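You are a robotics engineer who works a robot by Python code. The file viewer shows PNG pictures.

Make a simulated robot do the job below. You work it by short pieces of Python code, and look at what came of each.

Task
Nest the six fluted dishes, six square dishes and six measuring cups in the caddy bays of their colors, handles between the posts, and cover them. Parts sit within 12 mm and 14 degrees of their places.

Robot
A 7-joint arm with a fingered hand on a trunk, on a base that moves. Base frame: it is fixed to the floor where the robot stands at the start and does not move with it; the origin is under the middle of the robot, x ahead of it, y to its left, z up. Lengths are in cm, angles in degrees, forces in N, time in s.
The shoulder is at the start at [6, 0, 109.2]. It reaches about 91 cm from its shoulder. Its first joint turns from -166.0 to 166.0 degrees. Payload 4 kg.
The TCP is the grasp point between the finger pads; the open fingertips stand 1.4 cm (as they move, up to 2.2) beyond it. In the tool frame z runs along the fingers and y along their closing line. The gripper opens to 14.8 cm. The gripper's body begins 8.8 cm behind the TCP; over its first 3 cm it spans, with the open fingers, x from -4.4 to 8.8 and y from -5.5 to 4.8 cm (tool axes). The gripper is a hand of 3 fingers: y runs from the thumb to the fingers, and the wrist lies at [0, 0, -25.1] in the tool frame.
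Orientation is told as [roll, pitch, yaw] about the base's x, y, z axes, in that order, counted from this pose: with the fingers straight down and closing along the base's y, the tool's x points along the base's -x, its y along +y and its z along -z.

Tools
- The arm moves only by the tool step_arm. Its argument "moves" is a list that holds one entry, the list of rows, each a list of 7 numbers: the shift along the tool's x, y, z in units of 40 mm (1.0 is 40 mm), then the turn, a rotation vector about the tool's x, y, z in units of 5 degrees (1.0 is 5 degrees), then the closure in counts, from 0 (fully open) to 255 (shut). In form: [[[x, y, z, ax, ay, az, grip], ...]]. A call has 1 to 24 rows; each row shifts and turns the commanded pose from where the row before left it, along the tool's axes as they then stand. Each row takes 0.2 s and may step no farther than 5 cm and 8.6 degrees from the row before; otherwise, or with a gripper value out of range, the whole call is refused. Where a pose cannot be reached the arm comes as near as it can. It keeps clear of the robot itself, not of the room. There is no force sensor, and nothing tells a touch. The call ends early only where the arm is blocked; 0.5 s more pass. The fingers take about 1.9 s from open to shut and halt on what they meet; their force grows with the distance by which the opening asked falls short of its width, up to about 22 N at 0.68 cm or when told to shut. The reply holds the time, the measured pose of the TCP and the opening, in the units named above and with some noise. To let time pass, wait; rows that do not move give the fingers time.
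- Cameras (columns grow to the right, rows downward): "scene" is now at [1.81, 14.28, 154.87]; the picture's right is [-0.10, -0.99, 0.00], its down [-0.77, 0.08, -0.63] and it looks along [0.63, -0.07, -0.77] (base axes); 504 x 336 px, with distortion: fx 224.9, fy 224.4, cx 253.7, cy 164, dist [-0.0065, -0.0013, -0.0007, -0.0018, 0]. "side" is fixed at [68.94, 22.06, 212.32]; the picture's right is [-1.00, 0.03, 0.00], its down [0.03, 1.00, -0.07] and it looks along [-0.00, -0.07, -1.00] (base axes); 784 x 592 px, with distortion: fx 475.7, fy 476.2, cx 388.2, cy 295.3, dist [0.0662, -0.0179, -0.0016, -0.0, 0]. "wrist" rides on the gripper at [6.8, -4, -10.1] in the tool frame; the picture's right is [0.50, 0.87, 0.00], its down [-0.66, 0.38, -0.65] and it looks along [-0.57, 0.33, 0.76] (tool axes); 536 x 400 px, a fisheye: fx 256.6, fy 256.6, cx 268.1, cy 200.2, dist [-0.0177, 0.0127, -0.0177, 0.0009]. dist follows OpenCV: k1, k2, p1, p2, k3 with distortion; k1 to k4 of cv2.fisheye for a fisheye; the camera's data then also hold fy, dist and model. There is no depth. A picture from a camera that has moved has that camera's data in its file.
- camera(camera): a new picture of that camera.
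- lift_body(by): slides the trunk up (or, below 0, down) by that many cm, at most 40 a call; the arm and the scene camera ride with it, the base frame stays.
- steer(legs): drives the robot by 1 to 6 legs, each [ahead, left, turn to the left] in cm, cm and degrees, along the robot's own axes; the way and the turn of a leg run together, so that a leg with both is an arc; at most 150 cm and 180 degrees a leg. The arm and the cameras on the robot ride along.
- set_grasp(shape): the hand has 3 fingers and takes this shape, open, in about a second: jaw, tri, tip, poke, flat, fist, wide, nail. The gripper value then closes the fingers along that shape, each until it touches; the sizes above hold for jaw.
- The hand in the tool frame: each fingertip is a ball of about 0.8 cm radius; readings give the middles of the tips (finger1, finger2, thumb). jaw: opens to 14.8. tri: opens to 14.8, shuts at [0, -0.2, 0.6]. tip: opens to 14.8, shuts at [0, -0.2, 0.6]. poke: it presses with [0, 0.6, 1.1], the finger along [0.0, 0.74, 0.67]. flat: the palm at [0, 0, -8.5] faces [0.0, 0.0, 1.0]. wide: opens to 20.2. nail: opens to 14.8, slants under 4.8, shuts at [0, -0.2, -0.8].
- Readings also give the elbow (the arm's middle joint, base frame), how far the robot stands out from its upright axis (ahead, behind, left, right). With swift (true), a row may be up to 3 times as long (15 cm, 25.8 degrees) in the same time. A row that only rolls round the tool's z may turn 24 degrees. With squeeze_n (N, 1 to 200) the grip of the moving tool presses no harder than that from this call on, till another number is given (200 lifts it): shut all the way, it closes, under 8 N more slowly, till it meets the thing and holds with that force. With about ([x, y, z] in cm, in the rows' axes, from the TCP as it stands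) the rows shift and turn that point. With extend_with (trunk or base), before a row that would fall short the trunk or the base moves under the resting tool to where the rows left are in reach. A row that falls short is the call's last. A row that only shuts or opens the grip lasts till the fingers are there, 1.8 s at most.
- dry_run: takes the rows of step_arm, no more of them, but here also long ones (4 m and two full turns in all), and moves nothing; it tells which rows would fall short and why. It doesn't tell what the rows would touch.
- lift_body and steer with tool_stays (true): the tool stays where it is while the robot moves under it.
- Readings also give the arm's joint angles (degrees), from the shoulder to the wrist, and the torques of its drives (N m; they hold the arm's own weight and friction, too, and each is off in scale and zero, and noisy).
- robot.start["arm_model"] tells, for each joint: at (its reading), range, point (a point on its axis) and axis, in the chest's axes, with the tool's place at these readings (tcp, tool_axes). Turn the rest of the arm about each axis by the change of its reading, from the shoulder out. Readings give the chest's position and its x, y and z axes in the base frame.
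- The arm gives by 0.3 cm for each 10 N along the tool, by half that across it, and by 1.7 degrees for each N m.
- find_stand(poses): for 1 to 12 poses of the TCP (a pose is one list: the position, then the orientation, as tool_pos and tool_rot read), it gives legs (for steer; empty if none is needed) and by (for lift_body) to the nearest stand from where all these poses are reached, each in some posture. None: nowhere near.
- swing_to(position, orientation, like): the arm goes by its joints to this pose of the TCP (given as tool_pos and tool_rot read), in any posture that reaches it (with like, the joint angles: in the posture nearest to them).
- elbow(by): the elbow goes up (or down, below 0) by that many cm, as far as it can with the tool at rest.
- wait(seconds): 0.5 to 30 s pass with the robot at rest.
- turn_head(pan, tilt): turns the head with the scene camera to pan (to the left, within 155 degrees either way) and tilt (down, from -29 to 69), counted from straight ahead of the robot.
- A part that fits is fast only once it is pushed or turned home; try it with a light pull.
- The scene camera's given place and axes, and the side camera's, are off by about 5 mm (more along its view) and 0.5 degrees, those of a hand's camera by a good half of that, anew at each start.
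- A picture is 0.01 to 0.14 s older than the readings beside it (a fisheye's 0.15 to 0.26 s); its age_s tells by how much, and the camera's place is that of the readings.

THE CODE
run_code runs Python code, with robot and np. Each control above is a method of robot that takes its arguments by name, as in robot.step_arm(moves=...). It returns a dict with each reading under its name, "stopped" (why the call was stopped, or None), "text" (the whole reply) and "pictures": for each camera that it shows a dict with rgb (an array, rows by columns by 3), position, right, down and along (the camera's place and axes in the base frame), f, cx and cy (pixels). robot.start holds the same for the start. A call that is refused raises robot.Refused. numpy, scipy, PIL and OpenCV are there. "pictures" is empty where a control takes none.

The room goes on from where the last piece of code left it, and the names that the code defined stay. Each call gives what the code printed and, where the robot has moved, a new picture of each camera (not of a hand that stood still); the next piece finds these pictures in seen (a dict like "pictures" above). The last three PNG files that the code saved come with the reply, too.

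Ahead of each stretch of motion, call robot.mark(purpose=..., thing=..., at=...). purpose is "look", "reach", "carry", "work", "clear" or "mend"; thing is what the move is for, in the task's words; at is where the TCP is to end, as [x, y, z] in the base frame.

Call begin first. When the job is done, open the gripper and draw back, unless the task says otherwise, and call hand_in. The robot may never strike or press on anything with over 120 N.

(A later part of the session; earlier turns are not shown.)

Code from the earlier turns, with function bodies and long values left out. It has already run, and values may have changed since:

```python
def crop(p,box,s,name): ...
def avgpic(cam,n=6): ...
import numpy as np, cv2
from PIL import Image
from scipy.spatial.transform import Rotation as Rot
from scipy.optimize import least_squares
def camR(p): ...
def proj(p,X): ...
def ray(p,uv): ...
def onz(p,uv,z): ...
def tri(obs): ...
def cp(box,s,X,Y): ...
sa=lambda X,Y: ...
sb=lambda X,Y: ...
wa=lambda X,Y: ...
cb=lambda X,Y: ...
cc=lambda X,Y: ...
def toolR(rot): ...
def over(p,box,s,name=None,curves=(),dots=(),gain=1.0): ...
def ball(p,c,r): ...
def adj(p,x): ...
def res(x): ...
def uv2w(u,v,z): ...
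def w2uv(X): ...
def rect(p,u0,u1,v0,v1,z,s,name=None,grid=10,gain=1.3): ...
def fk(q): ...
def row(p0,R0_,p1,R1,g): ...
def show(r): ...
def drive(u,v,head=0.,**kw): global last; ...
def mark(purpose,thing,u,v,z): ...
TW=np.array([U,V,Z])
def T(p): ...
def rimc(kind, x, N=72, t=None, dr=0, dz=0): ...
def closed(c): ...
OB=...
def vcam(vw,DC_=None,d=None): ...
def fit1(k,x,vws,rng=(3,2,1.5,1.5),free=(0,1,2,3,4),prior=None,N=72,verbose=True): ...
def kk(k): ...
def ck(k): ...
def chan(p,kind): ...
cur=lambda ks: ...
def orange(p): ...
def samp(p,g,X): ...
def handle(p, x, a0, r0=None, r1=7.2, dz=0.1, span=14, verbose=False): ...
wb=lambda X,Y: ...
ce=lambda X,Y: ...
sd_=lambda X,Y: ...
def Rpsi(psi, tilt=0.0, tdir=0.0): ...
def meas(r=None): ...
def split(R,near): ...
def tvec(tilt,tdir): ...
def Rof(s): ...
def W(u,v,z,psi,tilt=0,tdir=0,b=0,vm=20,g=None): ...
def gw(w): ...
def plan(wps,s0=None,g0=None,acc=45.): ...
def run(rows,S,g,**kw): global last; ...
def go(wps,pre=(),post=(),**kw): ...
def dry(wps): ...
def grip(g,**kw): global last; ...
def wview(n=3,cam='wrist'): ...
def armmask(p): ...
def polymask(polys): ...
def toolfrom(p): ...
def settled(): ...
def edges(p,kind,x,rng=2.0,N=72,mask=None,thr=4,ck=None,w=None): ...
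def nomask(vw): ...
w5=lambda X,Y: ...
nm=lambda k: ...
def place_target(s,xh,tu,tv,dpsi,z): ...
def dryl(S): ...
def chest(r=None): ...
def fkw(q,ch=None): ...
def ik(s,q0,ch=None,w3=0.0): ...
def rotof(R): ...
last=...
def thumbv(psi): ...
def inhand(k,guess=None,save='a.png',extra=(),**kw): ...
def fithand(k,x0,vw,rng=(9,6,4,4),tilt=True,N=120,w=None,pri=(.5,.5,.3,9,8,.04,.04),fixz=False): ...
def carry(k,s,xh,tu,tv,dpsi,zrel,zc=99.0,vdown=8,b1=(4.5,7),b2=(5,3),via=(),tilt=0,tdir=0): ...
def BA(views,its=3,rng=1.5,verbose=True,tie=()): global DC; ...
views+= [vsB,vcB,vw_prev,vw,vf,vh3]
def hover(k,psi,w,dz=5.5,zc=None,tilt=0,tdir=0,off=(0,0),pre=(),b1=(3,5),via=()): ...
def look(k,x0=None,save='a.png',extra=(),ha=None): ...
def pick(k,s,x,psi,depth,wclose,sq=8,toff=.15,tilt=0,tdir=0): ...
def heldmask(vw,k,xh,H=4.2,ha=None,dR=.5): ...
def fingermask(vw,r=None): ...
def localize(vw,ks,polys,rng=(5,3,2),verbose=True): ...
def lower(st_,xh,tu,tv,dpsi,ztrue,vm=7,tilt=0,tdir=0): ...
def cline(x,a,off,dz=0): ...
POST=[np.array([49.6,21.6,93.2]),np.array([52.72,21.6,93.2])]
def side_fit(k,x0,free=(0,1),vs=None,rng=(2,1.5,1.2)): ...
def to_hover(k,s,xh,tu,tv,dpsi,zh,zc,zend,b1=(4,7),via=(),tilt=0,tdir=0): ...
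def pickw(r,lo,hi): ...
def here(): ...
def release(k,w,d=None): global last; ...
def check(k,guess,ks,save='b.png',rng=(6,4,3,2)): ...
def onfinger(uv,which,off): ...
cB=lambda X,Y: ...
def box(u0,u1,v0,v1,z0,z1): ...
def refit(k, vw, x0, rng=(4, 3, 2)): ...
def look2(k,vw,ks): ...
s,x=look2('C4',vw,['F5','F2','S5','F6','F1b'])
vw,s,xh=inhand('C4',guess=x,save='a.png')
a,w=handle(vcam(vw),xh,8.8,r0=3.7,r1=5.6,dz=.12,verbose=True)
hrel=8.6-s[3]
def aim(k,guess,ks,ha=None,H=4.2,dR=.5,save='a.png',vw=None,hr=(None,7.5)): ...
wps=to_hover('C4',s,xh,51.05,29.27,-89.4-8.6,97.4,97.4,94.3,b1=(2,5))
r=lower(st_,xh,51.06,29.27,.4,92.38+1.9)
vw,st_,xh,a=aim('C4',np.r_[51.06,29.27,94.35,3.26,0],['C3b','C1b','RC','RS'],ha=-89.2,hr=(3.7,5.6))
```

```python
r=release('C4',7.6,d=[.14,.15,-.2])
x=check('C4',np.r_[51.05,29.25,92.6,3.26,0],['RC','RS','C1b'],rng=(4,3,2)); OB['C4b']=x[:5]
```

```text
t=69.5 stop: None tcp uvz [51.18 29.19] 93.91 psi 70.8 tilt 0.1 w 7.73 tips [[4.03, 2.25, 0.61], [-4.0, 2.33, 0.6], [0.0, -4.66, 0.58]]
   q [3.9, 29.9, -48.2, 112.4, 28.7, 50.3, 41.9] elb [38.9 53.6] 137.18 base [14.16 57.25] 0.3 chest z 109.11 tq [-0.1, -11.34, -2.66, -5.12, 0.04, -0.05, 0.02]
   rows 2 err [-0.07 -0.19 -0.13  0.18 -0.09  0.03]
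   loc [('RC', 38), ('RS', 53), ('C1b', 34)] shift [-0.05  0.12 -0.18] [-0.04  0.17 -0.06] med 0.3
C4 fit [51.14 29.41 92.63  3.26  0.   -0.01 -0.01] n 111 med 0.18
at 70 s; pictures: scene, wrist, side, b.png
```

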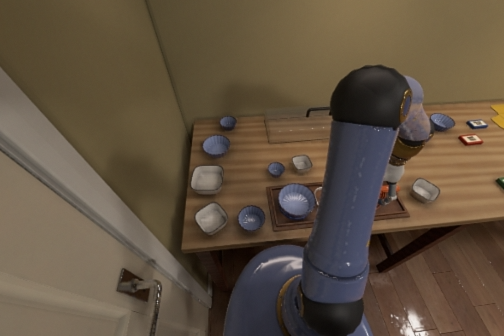

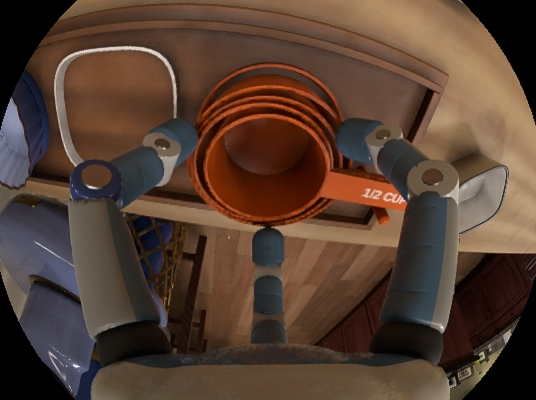

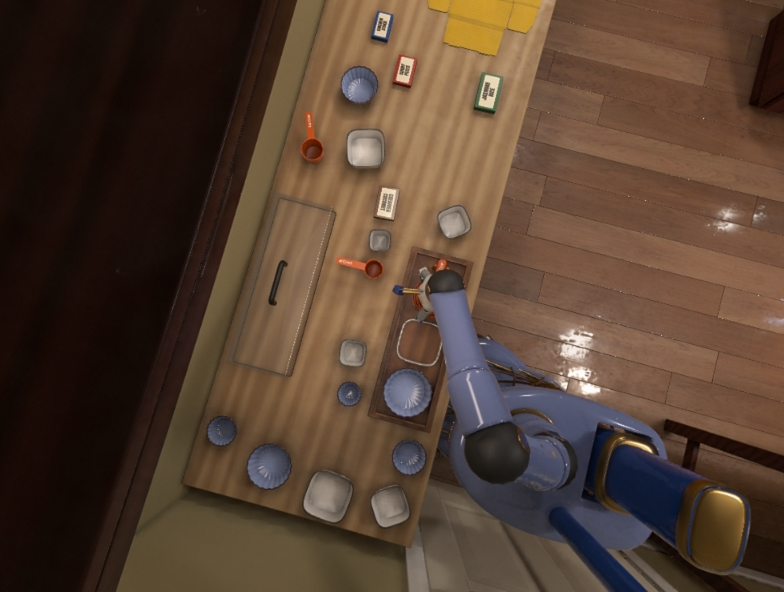

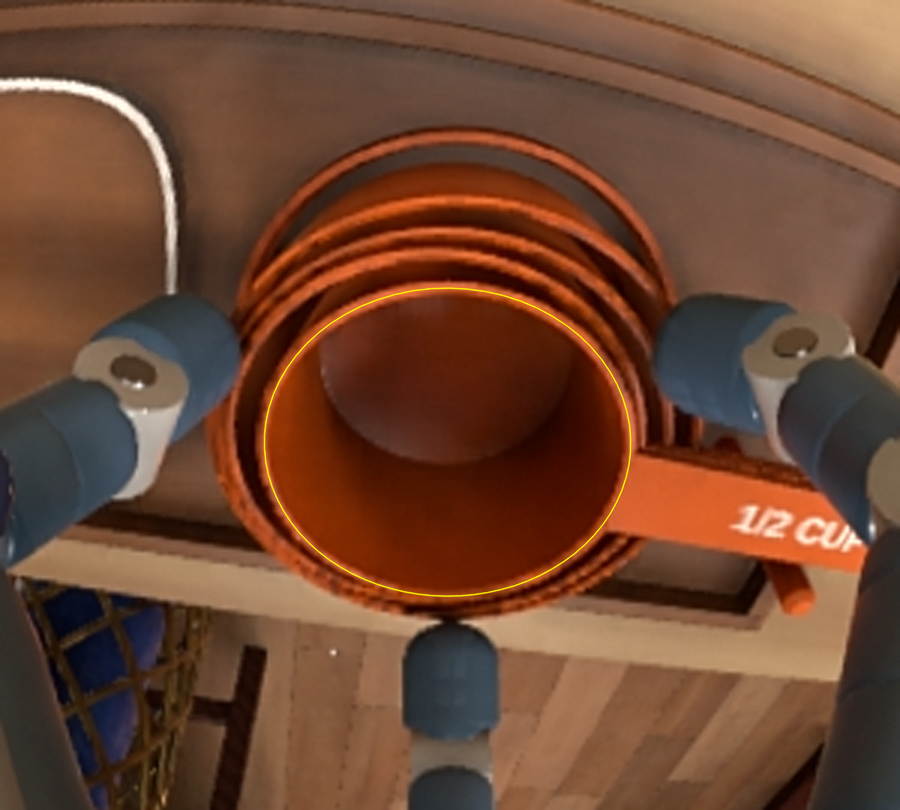

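```python
wps=hover('F2',-289,13.2,zc=96.6,dz=5.8,b1=(2,4)); S=dry(wps); r=go(wps)
vw=wview(); s,x=look2('F2',vw,['F2','S1','F5','F6','S3','F4','F1b'])
over(vcam(vw),(0,0,536,400),2.4,'a.png',cur(['S1','F5','F6','S3','F4','F1b'])+[(closed(rimc('F',x)),(255,255,0))],gain=1.4)
vs=wview(5,'side'); over(vcam(vs),(360,235,490,440),5,'b.png',cur(['C4b','F1b']),gain=1.3)
```

```text
16 every row is in reach
t=73.2 stop: None tcp uvz [79.64 80.36] 96.05 psi 70.8 tilt 0.2 w 13.03 tips [[6.24, 3.73, 0.56], [-6.38, 3.67, 0.6], [-0.02, -7.43, 0.63]]
   q [-33.2, 63.6, -38.3, 39.4, 33.7, 84.1, 119.2] elb [48.  72.9] 121.71 base [14.15 57.25] 0.3 chest z 109.05 tq [-0.53, -20.22, -2.36, -5.86, 0.08, -0.11, -0.01]
   rows 16 err [ 0.   -0.03 -0.01 -0.2  -0.19  0.07]
   loc [('F2', 67), ('S1', 66), ('F5', 19), ('S3', 56), ('F4', 41), ('F1b', 20)] shift [0.19 0.3  0.1 ] [0.29 0.01 0.23] med 0.43
F2 refit [79.55 80.34 90.22  5.47 -1.77]
   true tcp [  80.02   80.59   96.14 -289.24   -0.27    0.04]
at 73 s; pictures: scene, wrist, side, a.png, b.png
```

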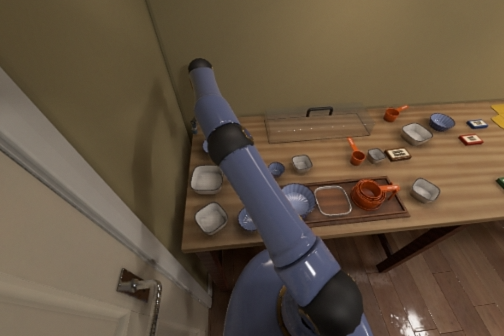

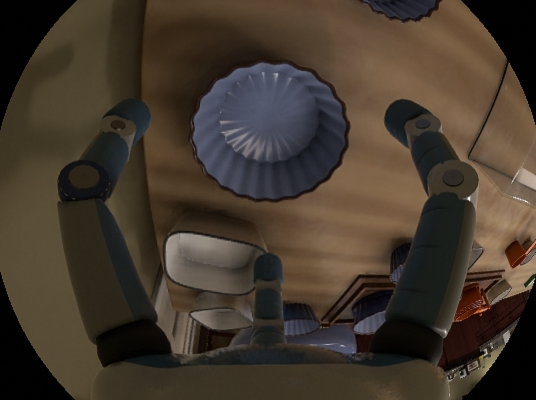

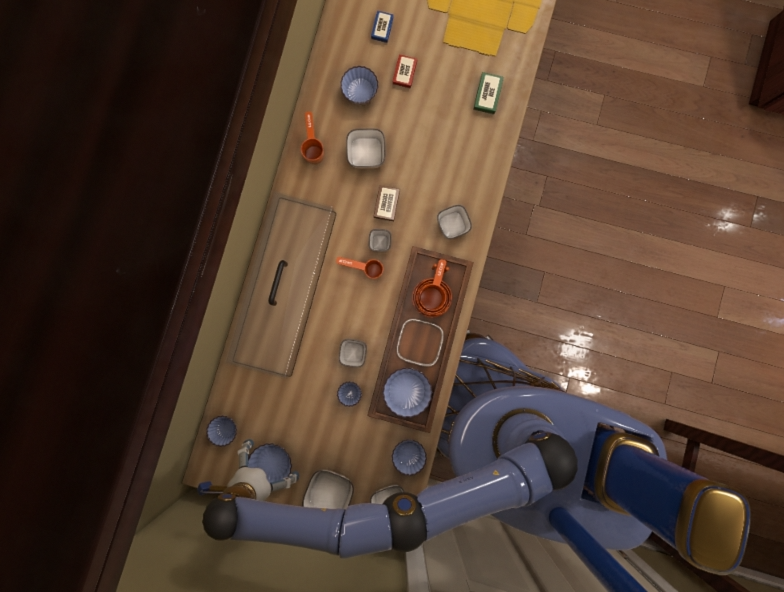

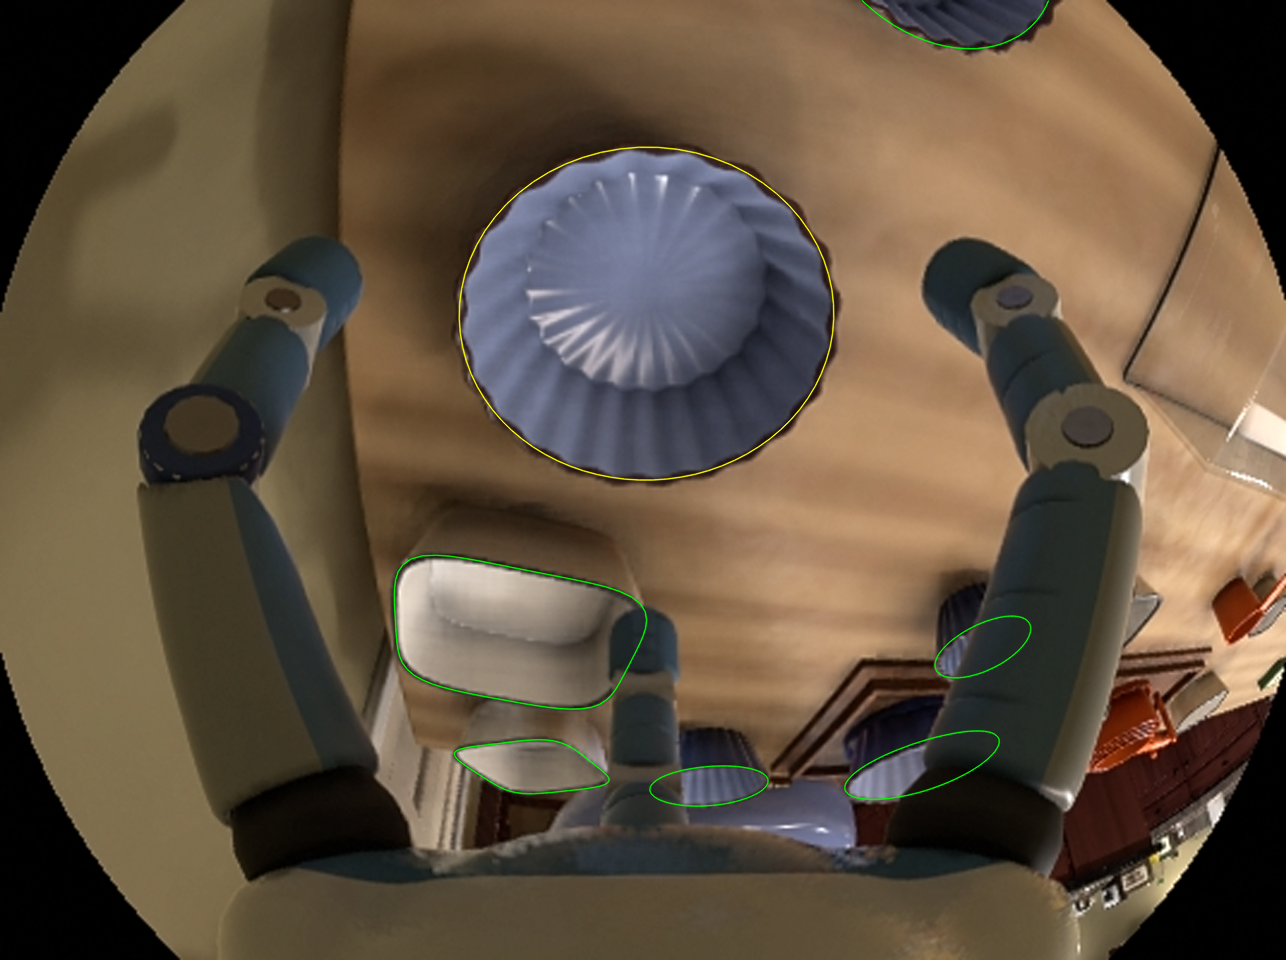

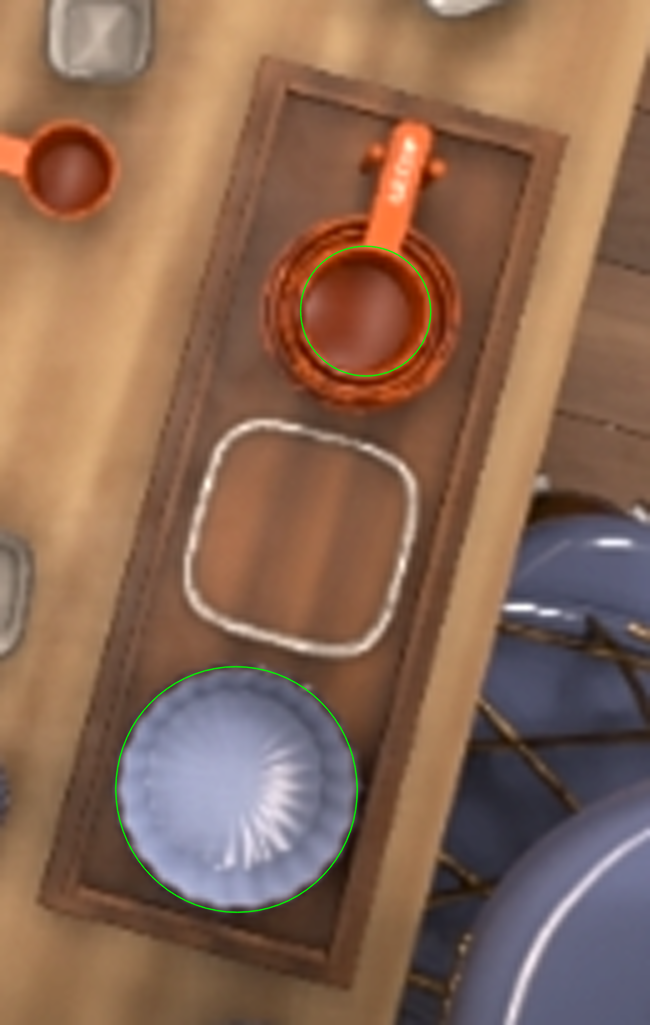

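```python
r=pick('F2',s,x,-289.2,.65,9.0,toff=.15); pickw(r,9.4,11)
vw,s,xh=inhand('F2',guess=x,save=None)
wps=carry('F2',s,xh,51.16,54.15,0,91.15+1.9,zc=96.2,b1=(3,6),b2=(5,2)); S=dry(wps); print(S[:,:3].round(1).T)
r=go(wps)
vw,st_,xh,a=aim('F2',np.r_[51.16,54.15,93.2,5.47,0],['F1b','RS','F4','F6','S5','C4b'],H=3.4,dR=1.4)
```

```text
t=75.8 stop: None tcp uvz [79.07 79.93] 90.1 psi 70.8 tilt 0.1 w 9.74 tips [[4.72, 2.81, 0.6], [-4.68, 2.7, 0.63], [0.0, -6.1, 0.62]]
   q [-35.3, 64.5, -37.0, 49.6, 34.2, 74.3, 116.1] elb [47.6 73.7] 121.01 base [14.16 57.25] 0.3 chest z 109.05 tq [0.08, -19.7, -2.98, -5.77, 0.02, -0.04, 0.01]
   rows 5 err [-0.1  -0.04  0.09  0.   -0.09  0.03]
F2 fit [79.2  79.9  90.26  5.47 -1.77 -0.   -0.01] n 92 med 0.68
   tcp [  79.34   79.79   90.13 -289.19   -0.08   -0.04] rel [0.05 0.17 0.14]
13 every row is in reach
[[79.2 79.2 79.1 76.7 73.5 70.3 67.1 63.9 60.7 57.4 54.2 51.6 51.3 51.3]
 [79.9 79.9 79.9 77.6 74.6 71.7 68.7 65.7 62.7 59.7 56.8 54.3 54.  54. ]
 [90.  91.1 93.9 96.  96.2 96.2 96.2 96.2 96.2 96.2 96.2 95.8 94.1 93.1]]
t=78.8 stop: None tcp uvz [51.14 54.07] 93.13 psi 70.8 tilt 0.1 w 9.66 tips [[4.76, 2.67, 0.61], [-4.61, 2.48, 0.51], [-0.02, -6.3, 0.56]]
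   q [-45.1, 14.5, -56.2, 134.8, 19.3, 38.7, 83.7] elb [30.  62.5] 141.25 base [14.16 57.25] 0.3 chest z 109.11 tq [-0.39, -6.9, -1.47, -4.67, -0.04, -0.17, 0.05]
   rows 13 err [-0.17  0.03  0.08 -0.01 -0.09  0.03]
F2 fit [51.17 54.09 93.44  5.47  0.    0.    0.  ] n 88 med 0.69
   loc [('F1b', 11), ('RS', 42), ('F4', 40), ('C4b', 53)] shift [0.04 0.38 0.11] [-0.11  0.22  0.06] med 0.34
F2 fit [51.21 54.53 93.55  5.47  0.    0.    0.  ] n 90 med 0.67
   tcp [  51.26   53.9    93.24 -289.12   -0.06    0.06] true [51.3  54.28 93.35] rel [0.21 0.17 0.19]
at 79 s; pictures: scene, wrist, side, a.png
```

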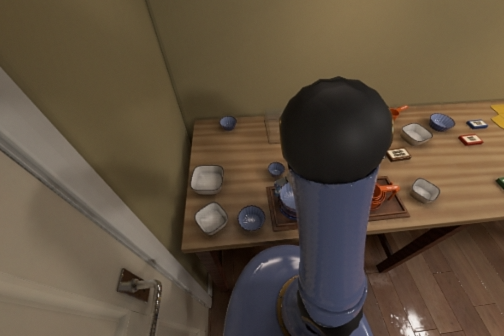

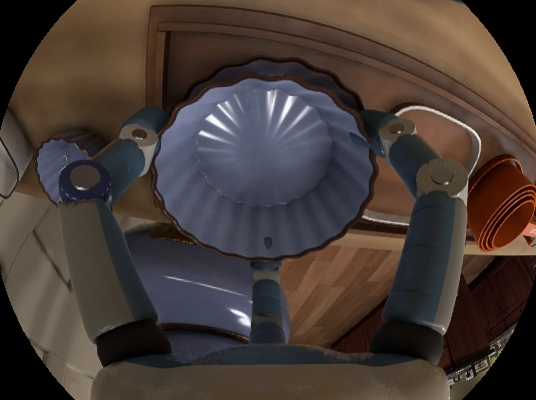

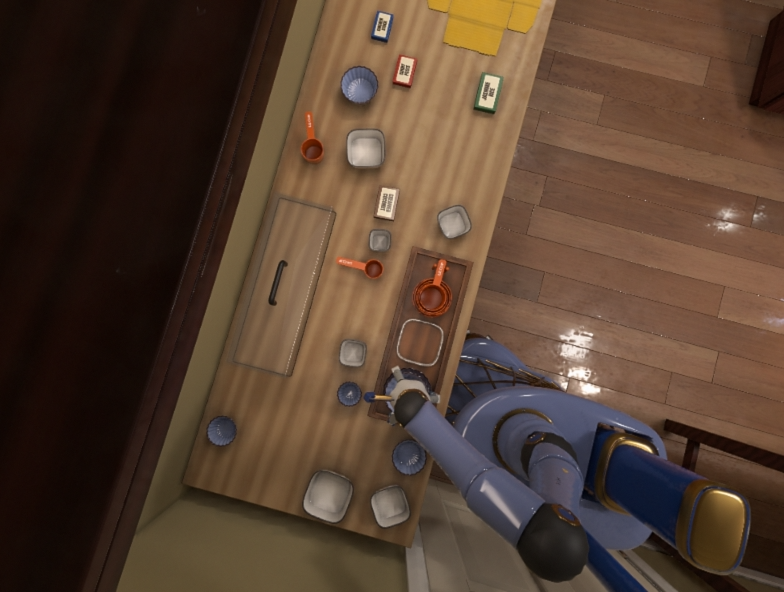

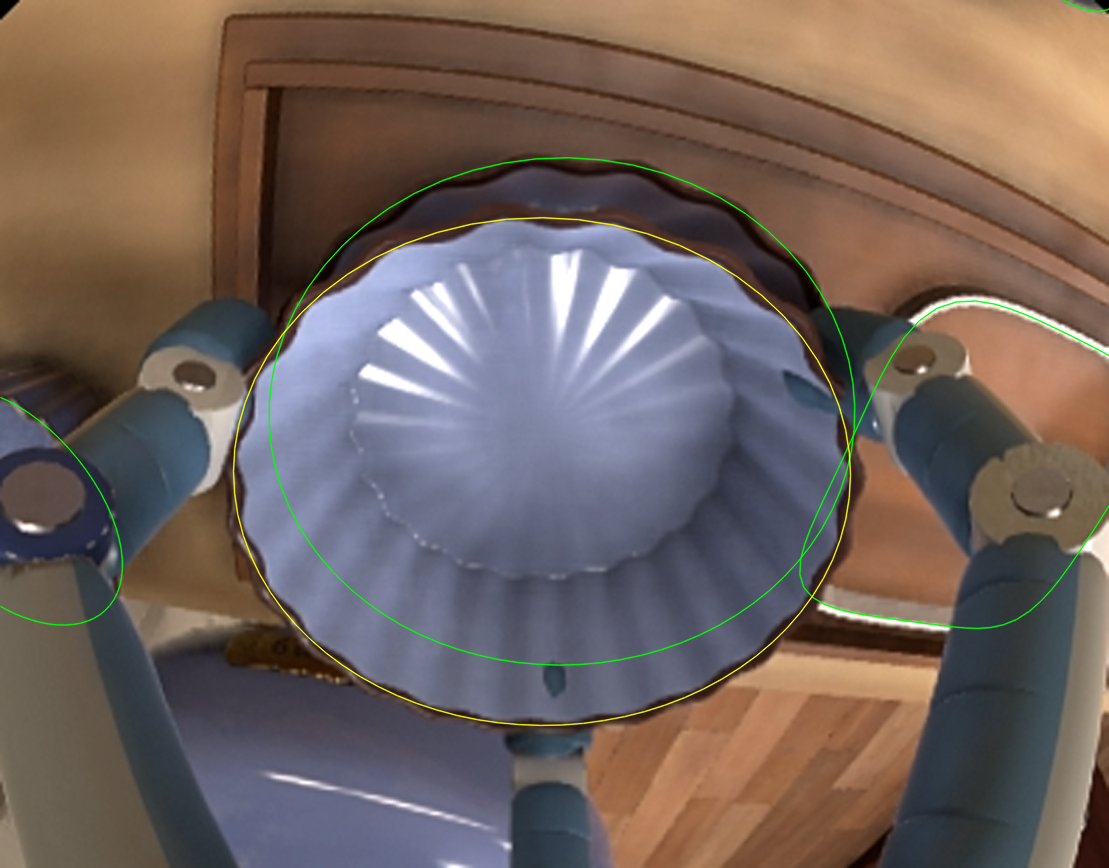

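```python
r=release('F2',11.6,d=[-.05,-.38,-.3])
x=check('F2',np.r_[51.16,54.15,91.45,5.47,0],['RS','F4','C4b'],rng=(6,4,3)); OB['F2b']=x[:5]
vc=[vcam(v) for v in views]; Ls=[(0,np.array([136.5,534])),(1,cb(490,0)),(1,cb(545,135)),(3,ce(130,0)),(3,ce(240,150)),(8,cB(45,20)),(8,cB(130,250))]
Am=[];bm=[]
for i,uv in Ls:
    d=ray(vc[i],uv); n=np.array([-d[1],d[0]]); n/=np.linalg.norm(n); Am.append(n); bm.append(n@vc[i]['position'][:2])
cn=np.linalg.lstsq(np.array(Am),np.array(bm),rcond=None)[0]; print('corner',cn,np.array(Am)@cn-bm)
```

```text
t=82.5 stop: None tcp uvz [51.15 53.55] 92.67 psi 70.8 tilt 0.1 w 13.08 tips [[6.39, 3.54, 0.43], [-6.33, 3.5, 0.5], [-0.03, -6.77, 0.56]]
   q [-43.8, 15.1, -55.6, 134.9, 20.2, 38.2, 82.2] elb [30.6 63. ] 141.29 base [14.16 57.24] 0.3 chest z 109.1 tq [0.3, -6.8, -0.99, -4.25, 0.1, -0.12, -0.02]
   rows 2 err [-0.11 -0.11 -0.08 -0.01 -0.09  0.03]
   loc [('RS', 18), ('F4', 47), ('C4b', 35)] shift [0.09 0.19 0.1 ] [-0.02  0.05  0.13] med 0.35
F2 fit [51.21 53.85 91.93  5.47  0.   -0.05 -0.07] n 95 med 0.92
corner [100.19554847  95.54093944] [-0.22594467  0.27048086  0.18081056 -0.04501072 -0.03834438 -0.48060679  0.31990764]
at 83 s; pictures: scene, wrist, side, b.png
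```

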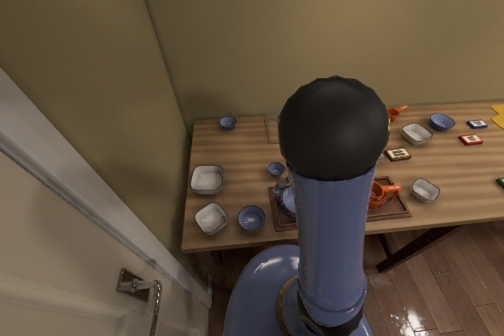

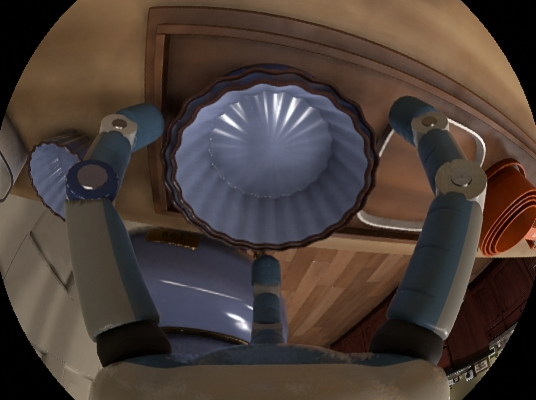

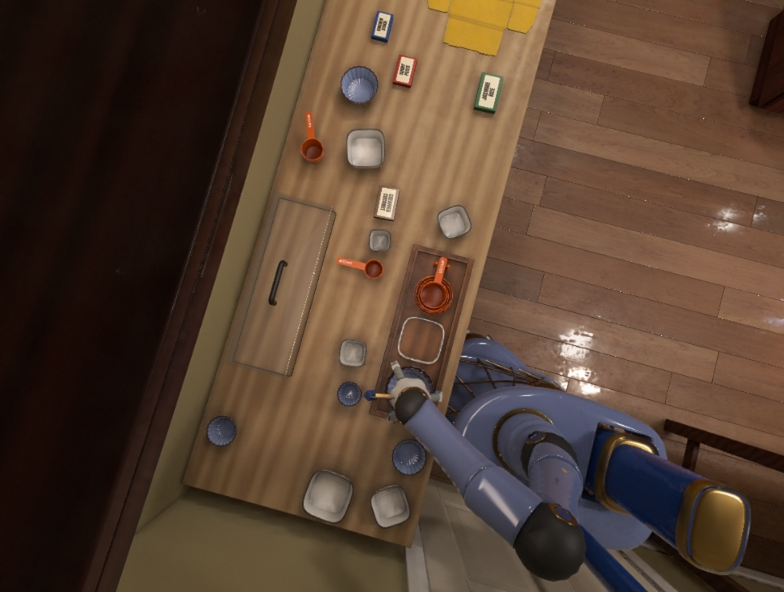

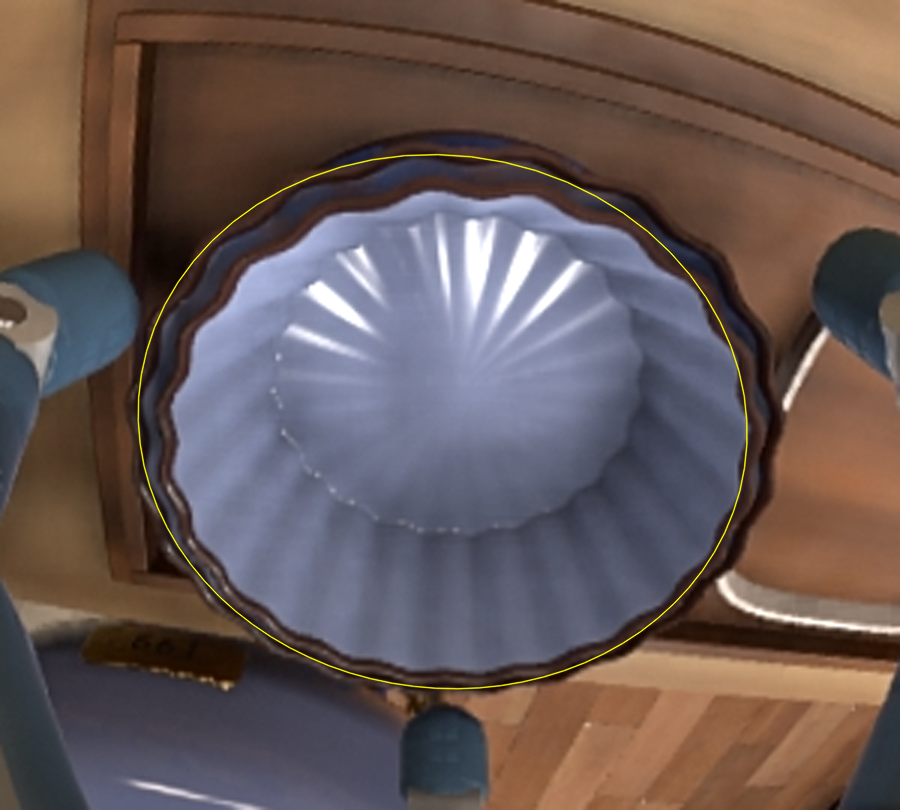

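```python
print(last['text'])
vs2=wview(6,'side')
o1=over(vcam(vs),(360,235,490,440),5,None,cur(['C4b','RS']),gain=1.3); o2=over(vcam(vs2),(360,235,490,440),5,None,cur(['C4b','RS']),gain=1.3)
Image.fromarray(np.concatenate([o1,o2],1)).save('a.png')
def fitk(k,x0,vws,free=(0,1,4),rng=(4,3,2,1.5),N=90):
    x=np.array(x0,float); free=[f for f in free if f!=4 or kk(k)=='S']; cams=[vcam(v) for v in vws]
    for rg in rng:
        E=[edges(c,kk(k),x,rg,N,mask=v.get('mask'),ck=ck(k)) for c,v in zip(cams,vws)]
        def f(y):
            xx=x.copy(); xx[free]=y; return np.concatenate([np.sum((proj(c,rimc(kk(k),xx,t=t))-e)*n,1) for c,(t,e,n) in zip(cams,E)])
        s_=least_squares(f,x[free],loss='cauchy',f_scale=.4); x[free]=s_.x
    print(k,x.round(2),[len(e[0]) for e in E],np.median(np.abs(s_.fun)).round(2)); return x
a0=fitk('RS',OB['RS'],[vs]); a1=fitk('RS',OB['RS']+[-.2,-.7,0,0,0],[vs2])
```

```text
time_s: 82.5
tool_pos: [64.25, 36.82, 92.67]
tool_rot: [0.1, 0.0, 144.3]
grip_width: 13.08
shape: jaw
fingertips: [[6.39, 3.54, 0.43], [-6.33, 3.5, 0.5], [-0.03, -6.77, 0.56]]
joint angles: [-43.8, 15.1, -55.6, 134.9, 20.2, 38.2, 82.2]
joint torques: [0.3, -6.8, -0.99, -4.25, 0.1, -0.12, -0.02]
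elbow: [47.21, 51.67, 141.29]
joints allow a turn about the tool's z of: [130.0, -270.0]
trunk travel left (down, up): [-52.7, 6.3]
robot x, y, heading: [29.83, 50.86, -16.2]
stands out: [47.3, 32.1, 32.7, 31.0]
chest position: [30.22, 51.01, 109.1]
chest axes: [[0.9587, -0.2846, -0.0001], [0.2846, 0.9587, 0.0], [0.0001, -0.0001, 1.0]]
head pan, tilt: [-6.0, 50.6]
RS [51.1  41.19 88.13  5.34 -0.03] [90] 0.12
RS [50.98 40.56 88.13  5.34  0.25] [90] 0.13
at 83 s; pictures: a.png
```

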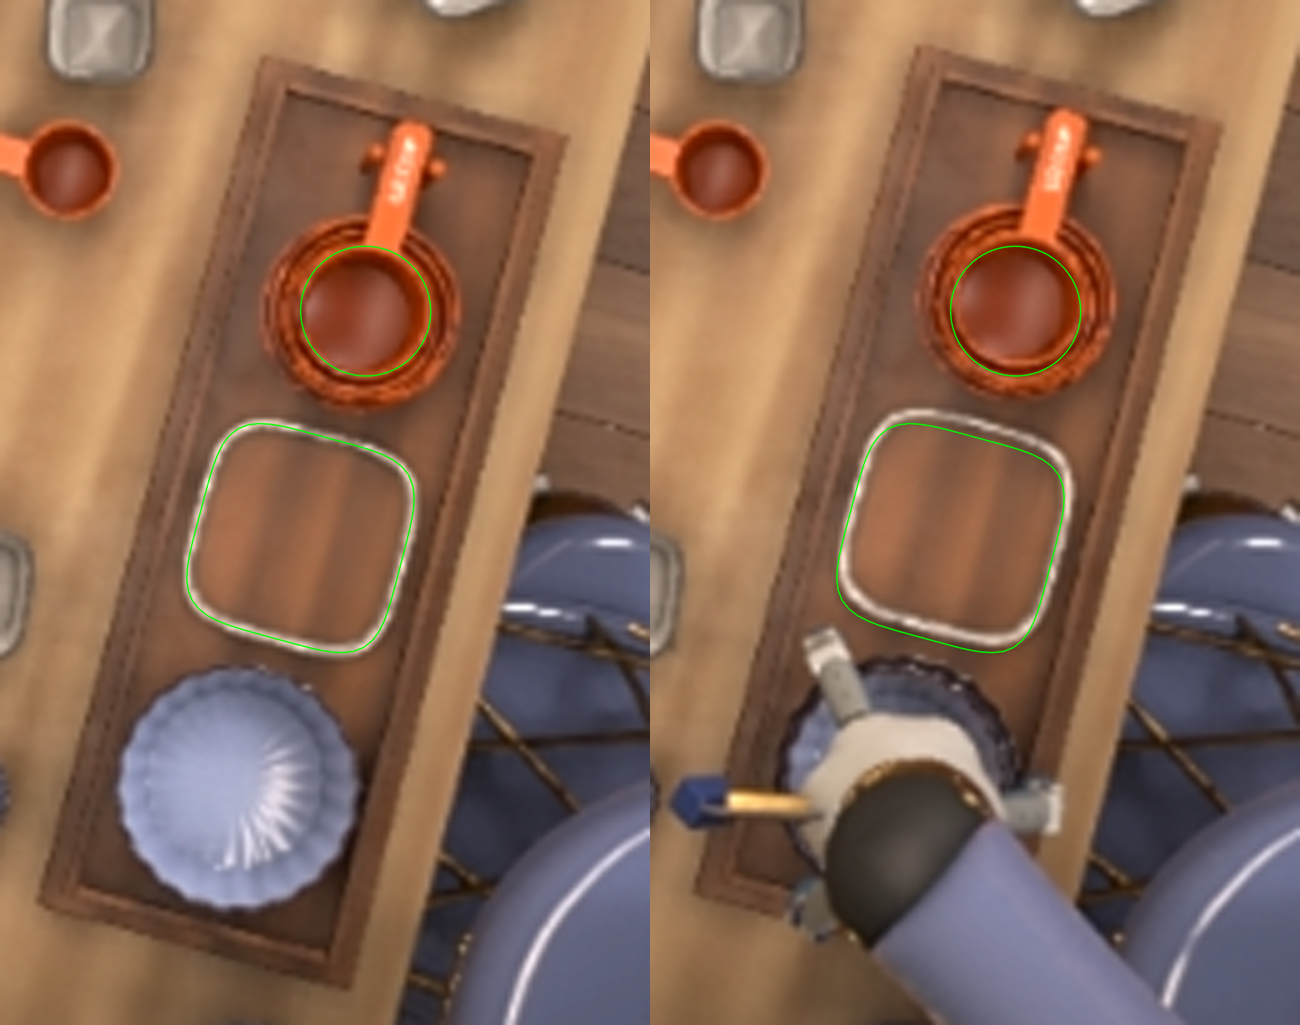

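```python
psi=-275.2; off=-.65*thumbv(psi)
wps=hover('S1',psi,14.8,zc=96.8,dz=5.8,b1=(2,4),off=off); S=dry(wps); r=go(wps)
vs3=wview(6,'side'); vc3=wview(4,'scene')
old={k:OB[k].copy() for k in ['RS','RC','RF','C1b','C2b','C3b','C4b','F1b']}
a1=fitk('RS',a1,[vs3]); c0=fitk('C4b',OB['C4b'],[vs],rng=(1,1,1)); c1=fitk('C4b',OB['C4b']+[-.1,-.63,0,0,0],[vs3],rng=(1,1,1))
f0=fitk('F1b',OB['F1b'],[vs],rng=(1.5,1,1)); f1=fitk('F1b',OB['F1b']+[-.15,-.63,0,0,0],[vs3],rng=(1,1,1)); f2=fitk('F2b',np.r_[51.05,53.5,91.4,5.45,0],[vs3],rng=(1,1,1))
def caddy_shift(va,vb):
    ra=rect(vcam(va) if False else untab(vcam(va)),40,62,14,66,87.9,12,grid=0,gain=1); rb=rect(untab(vcam(vb)),40,62,14,66,87.9,12,grid=0,gain=1)
    ga,gb=[cv2.cvtColor(r_,cv2.COLOR_RGB2GRAY).astype(np.float32) for r_ in (ra,rb)]
    m=np.zeros(ga.shape,np.uint8); m[18:-22,22:-22]=255; m[62:-68,72:-75]=0
    ga,gb=[g-cv2.GaussianBlur(g,(0,0),8) for g in (ga,gb)]
    Wm=np.float32([[1,0,0],[0,1,0]]); cc_,Wm=cv2.findTransformECC(ga,gb,Wm,cv2.MOTION_EUCLIDEAN,(3,200,1e-6),m,5)
    def mp(u,v):
        X=np.array([(66-v)*12-.5,(62-u)*12-.5,1]); Y=Wm@X; return np.array([62-(Y[1]+.5)/12,66-(Y[0]+.5)/12])
    return cc_,mp
def untab(p):
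    q=dict(p); q['position']=TW.T@p['position']
    for k in ('right','down','along'): q[k]=TW.T@p[k]
    return q
cc_,mp=caddy_shift(vs,vs3); print(cc_,[(mp(51.1,v)-[51.1,v]).round(2) for v in (21.6,29.2,41.2,54.2)])
over(vcam(vs3),(360,235,490,440),5,'b.png',[closed(rimc('F',f1)),closed(rimc('F',f2)),closed(rimc('C',c1)),closed(rimc('S',a1))],gain=1.3)
```

```text
11 every row is in reach
t=85.5 stop: None tcp uvz [63.33 82.69] 96.32 psi 84.7 tilt 0.1 w 14.74 tips [[7.11, 4.11, 0.6], [-7.11, 4.08, 0.57], [0.02, -8.2, 0.64]]
   q [-58.5, 37.4, -40.4, 91.9, 26.9, 60.7, 105.7] elb [34.2 75.6] 134.33 base [14.16 57.25] 0.3 chest z 109.23 tq [-0.34, -14.54, -2.84, -5.4, 0.07, -0.17, -0.04]
   rows 11 err [-0.21 -0.11 -0.05 -0.1  -0.01 -0.1 ]
RS [50.98 40.56 88.13  5.34  0.26] [90] 0.13
C4b [51.24 29.39 92.63  3.26  0.  ] [77] 0.12
C4b [51.11 28.73 92.63  3.26  0.  ] [83] 0.16
F1b [51.25 54.07 91.13  6.04  0.26] [22] 0.12
F1b [50.8  53.76 91.13  6.04  0.26] [63] 0.23
F2b [51.17 53.19 91.4   5.45  0.  ] [36] 0.28
0.9045228277830732 [array([-0.09, -0.64]), array([-0.1 , -0.64]), array([-0.12, -0.64]), array([-0.14, -0.64])]
at 86 s; pictures: scene, wrist, side, b.png
```

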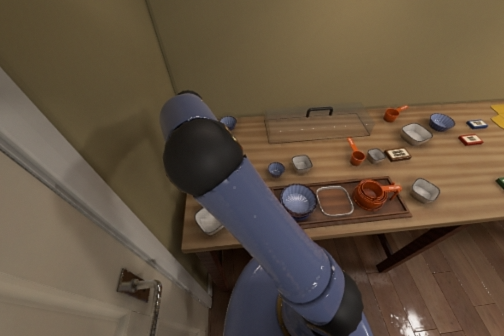

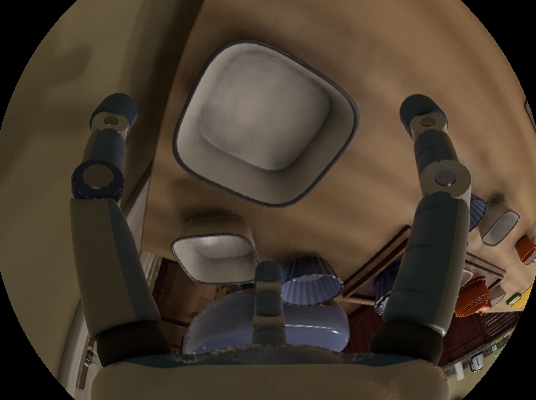

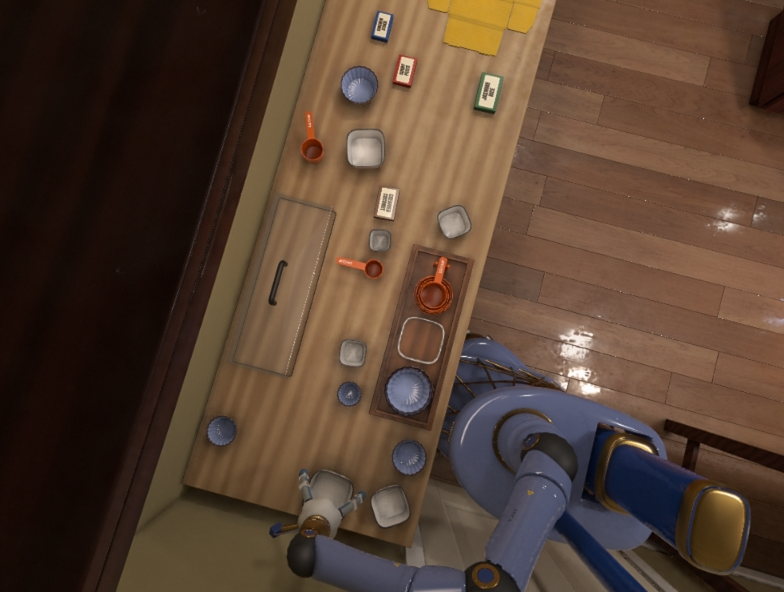

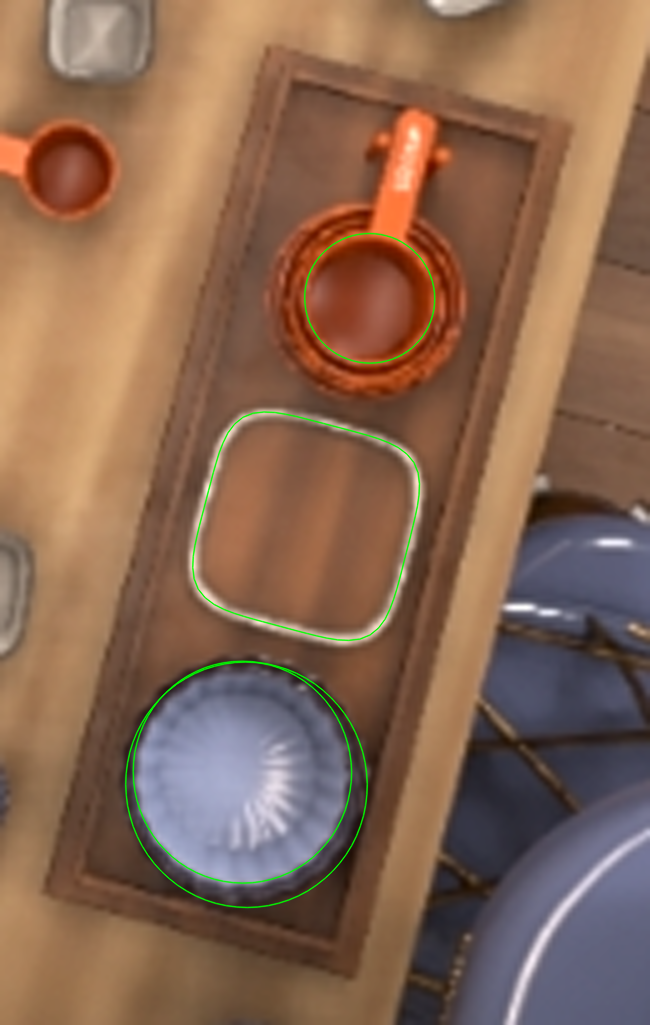

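```python
for k in old: OB[k][:2]=mp(*old[k][:2])
POST=[np.r_[mp(*p[:2]),p[2]] for p in POST]; OB['F2b']=np.r_[51.0,53.45,91.4,5.46,0]
vw=wview(); s,x=look2('S1',vw,['S1','S3','F4','S5','C4b'])
for NSQ in (3.6,4,4.5,5):
    xx=refit('S1',vw,x); c=vcam(vw); t,e,n=edges(c,'S',xx,3,120,w=3,thr=3); print(NSQ,np.std(np.sum((proj(c,rimc('S',xx,t=t))-e)*n,1)).round(2),len(t))
NSQ=4.0
x=refit('S1',vw,x)
over(vcam(vw),(70,0,466,330),2.8,'a.png',cur(['S3','F4'])+[(closed(rimc('S',x)),(255,255,0))],gain=1.6)
```

```text
loc [('S1', 65), ('S3', 54), ('F4', 36), ('S5', 90), ('C4b', 81)] shift [0.4  0.33 0.15] [-0.14  0.47  0.22] med 0.42
S1 refit [63.54 83.43 90.47  5.5  -5.65]
   true tcp [  63.76   82.96   96.47 -275.21    0.09    0.09]
S1 refit [63.51 83.43 90.47  5.55 -5.47]
3.6 0.5 100
S1 refit [63.52 83.44 90.47  5.52 -5.57]
4 0.36 98
S1 refit [63.54 83.43 90.47  5.5  -5.72]
4.5 0.74 99
S1 refit [63.54 83.41 90.47  5.5  -5.99]
5 0.78 93
S1 refit [63.52 83.44 90.47  5.52 -5.57]
at 86 s; pictures: a.png
```

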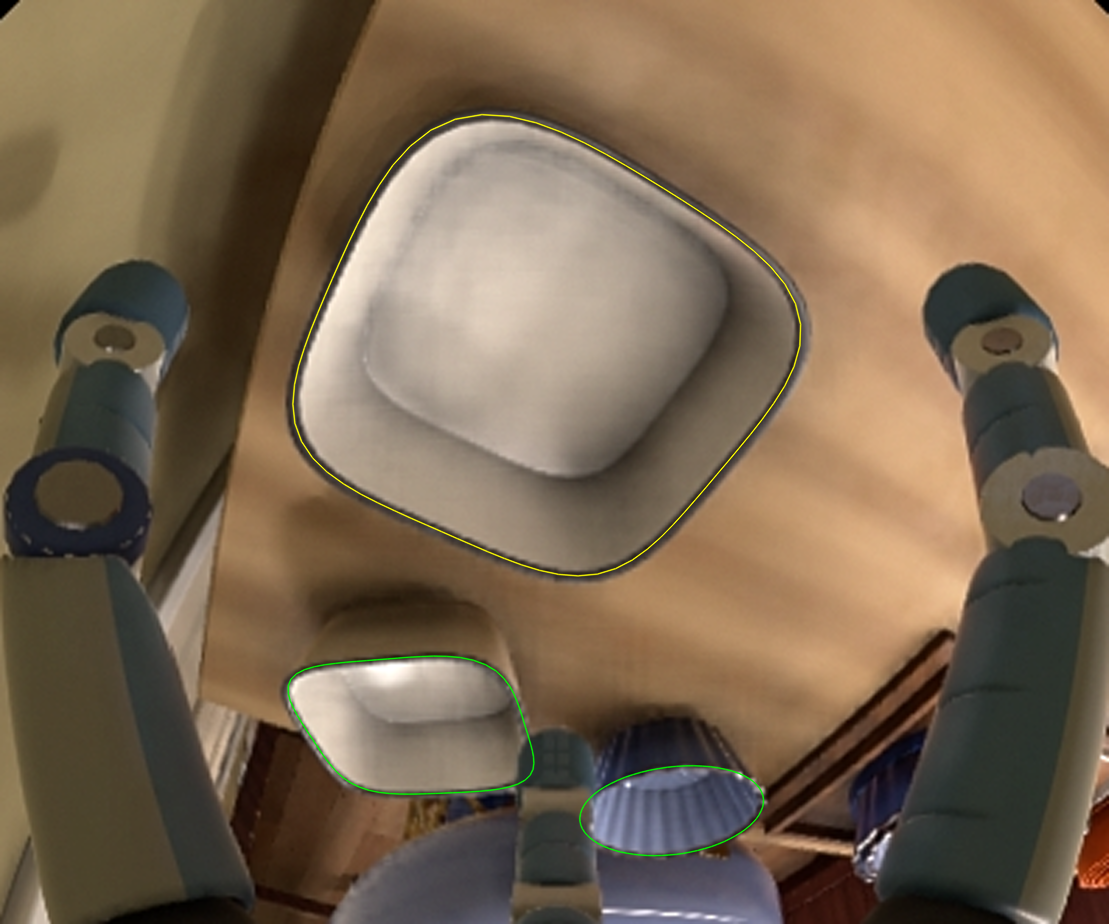

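```python
r=pick('S1',s,x,-270+x[4],.75,10.3,toff=.65); pickw(r,10.8,13.2)
vw,s,xh=inhand('S1',guess=x,save='b.png')
wps=to_hover('S1',s,xh,50.98,40.58,90+.1-xh[4],95.2,96.6,91.1,b1=(3,6)); S=dry(wps); print(S[:,:4].round(1).T)
r=go(wps)
vw,st_,xh,a=aim('S1',np.r_[50.98,40.58,xh[2]-s[2]+95.2,5.52,0],['RS','C4b','C1b','S5','C6','S6','F6'],H=3.6,dR=1.0)
```

```text
t=88.2 stop: None tcp uvz [63.   82.58] 90.13 psi 84.3 tilt 0.3 w 11.32 tips [[5.42, 3.13, 0.62], [-5.48, 3.11, 0.53], [-0.02, -6.87, 0.7]]
   q [-56.8, 42.1, -37.1, 95.5, 30.5, 53.0, 103.6] elb [36.  76.8] 132.3 base [14.16 57.25] 0.3 chest z 109.23 tq [-0.48, -14.61, -3.21, -5.47, -0.04, 0.01, 0.05]
   rows 5 err [-0.19 -0.    0.01 -0.13 -0.18  0.22]
S1 fit [63.21 83.08 90.38  5.52 -7.32 -0.02  0.01] n 99 med 0.31
   tcp [  63.11   82.54   90.12 -275.69    0.03    0.1 ] rel [ 0.54 -0.04  0.25]
16 every row is in reach
[[  63.2   63.2   63.2   62.5   61.6   60.6   59.7   58.8   57.8   56.9   56.    55.    54.1   53.1   52.2   51.7   51.5]
 [  82.6   82.6   82.6   80.1   76.8   73.4   70.    66.6   63.3   59.9   56.5   53.2   49.8   46.4   43.2   41.    40.6]
 [  90.1   91.1   93.9   96.3   96.6   96.6   96.6   96.6   96.6   96.6   96.6   96.6   96.6   96.6   96.6   96.    95.2]
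 [-275.6 -275.6 -275.6 -269.9 -262.1 -254.3 -246.5 -238.7 -230.9 -223.1 -215.3 -207.5 -199.7 -191.9 -184.3 -179.4 -178.3]]
t=91.9 stop: None tcp uvz [51.26 40.61] 95.1 psi -178.2 tilt 0.1 w 11.22 tips [[5.35, 2.94, 0.58], [-5.38, 2.96, 0.64], [-0.01, -6.86, 0.61]]
   q [-5.2, 14.5, -37.6, 125.1, 12.9, 44.1, -42.6] elb [31.7 56.2] 141.11 base [14.16 57.25] 0.3 chest z 109.12 tq [-0.49, -8.93, -1.2, -5.05, -0.07, -0.13, 0.02]
   rows 16 err [-0.27  0.06 -0.1   0.07  0.1   0.  ]
S1 fit [50.84 40.75 95.46  5.52 -0.56 -0.01 -0.02] n 104 med 0.27
   loc [('C4b', 67), ('C1b', 39), ('S5', 44), ('C6', 80), ('S6', 44), ('F6', 15)] shift [-0.18  0.17 -0.09] [-0.05  0.04  0.17] med 0.26
S1 fit [50.65 40.92 95.36  5.52 -0.64 -0.02 -0.02] n 105 med 0.26
   tcp [  51.38   40.77   95.25 -178.23    0.19   -0.05] true [51.2  40.95 95.16] rel [0.55 0.01 0.2 ]
at 92 s; pictures: scene, wrist, side, b.png, a.png
```

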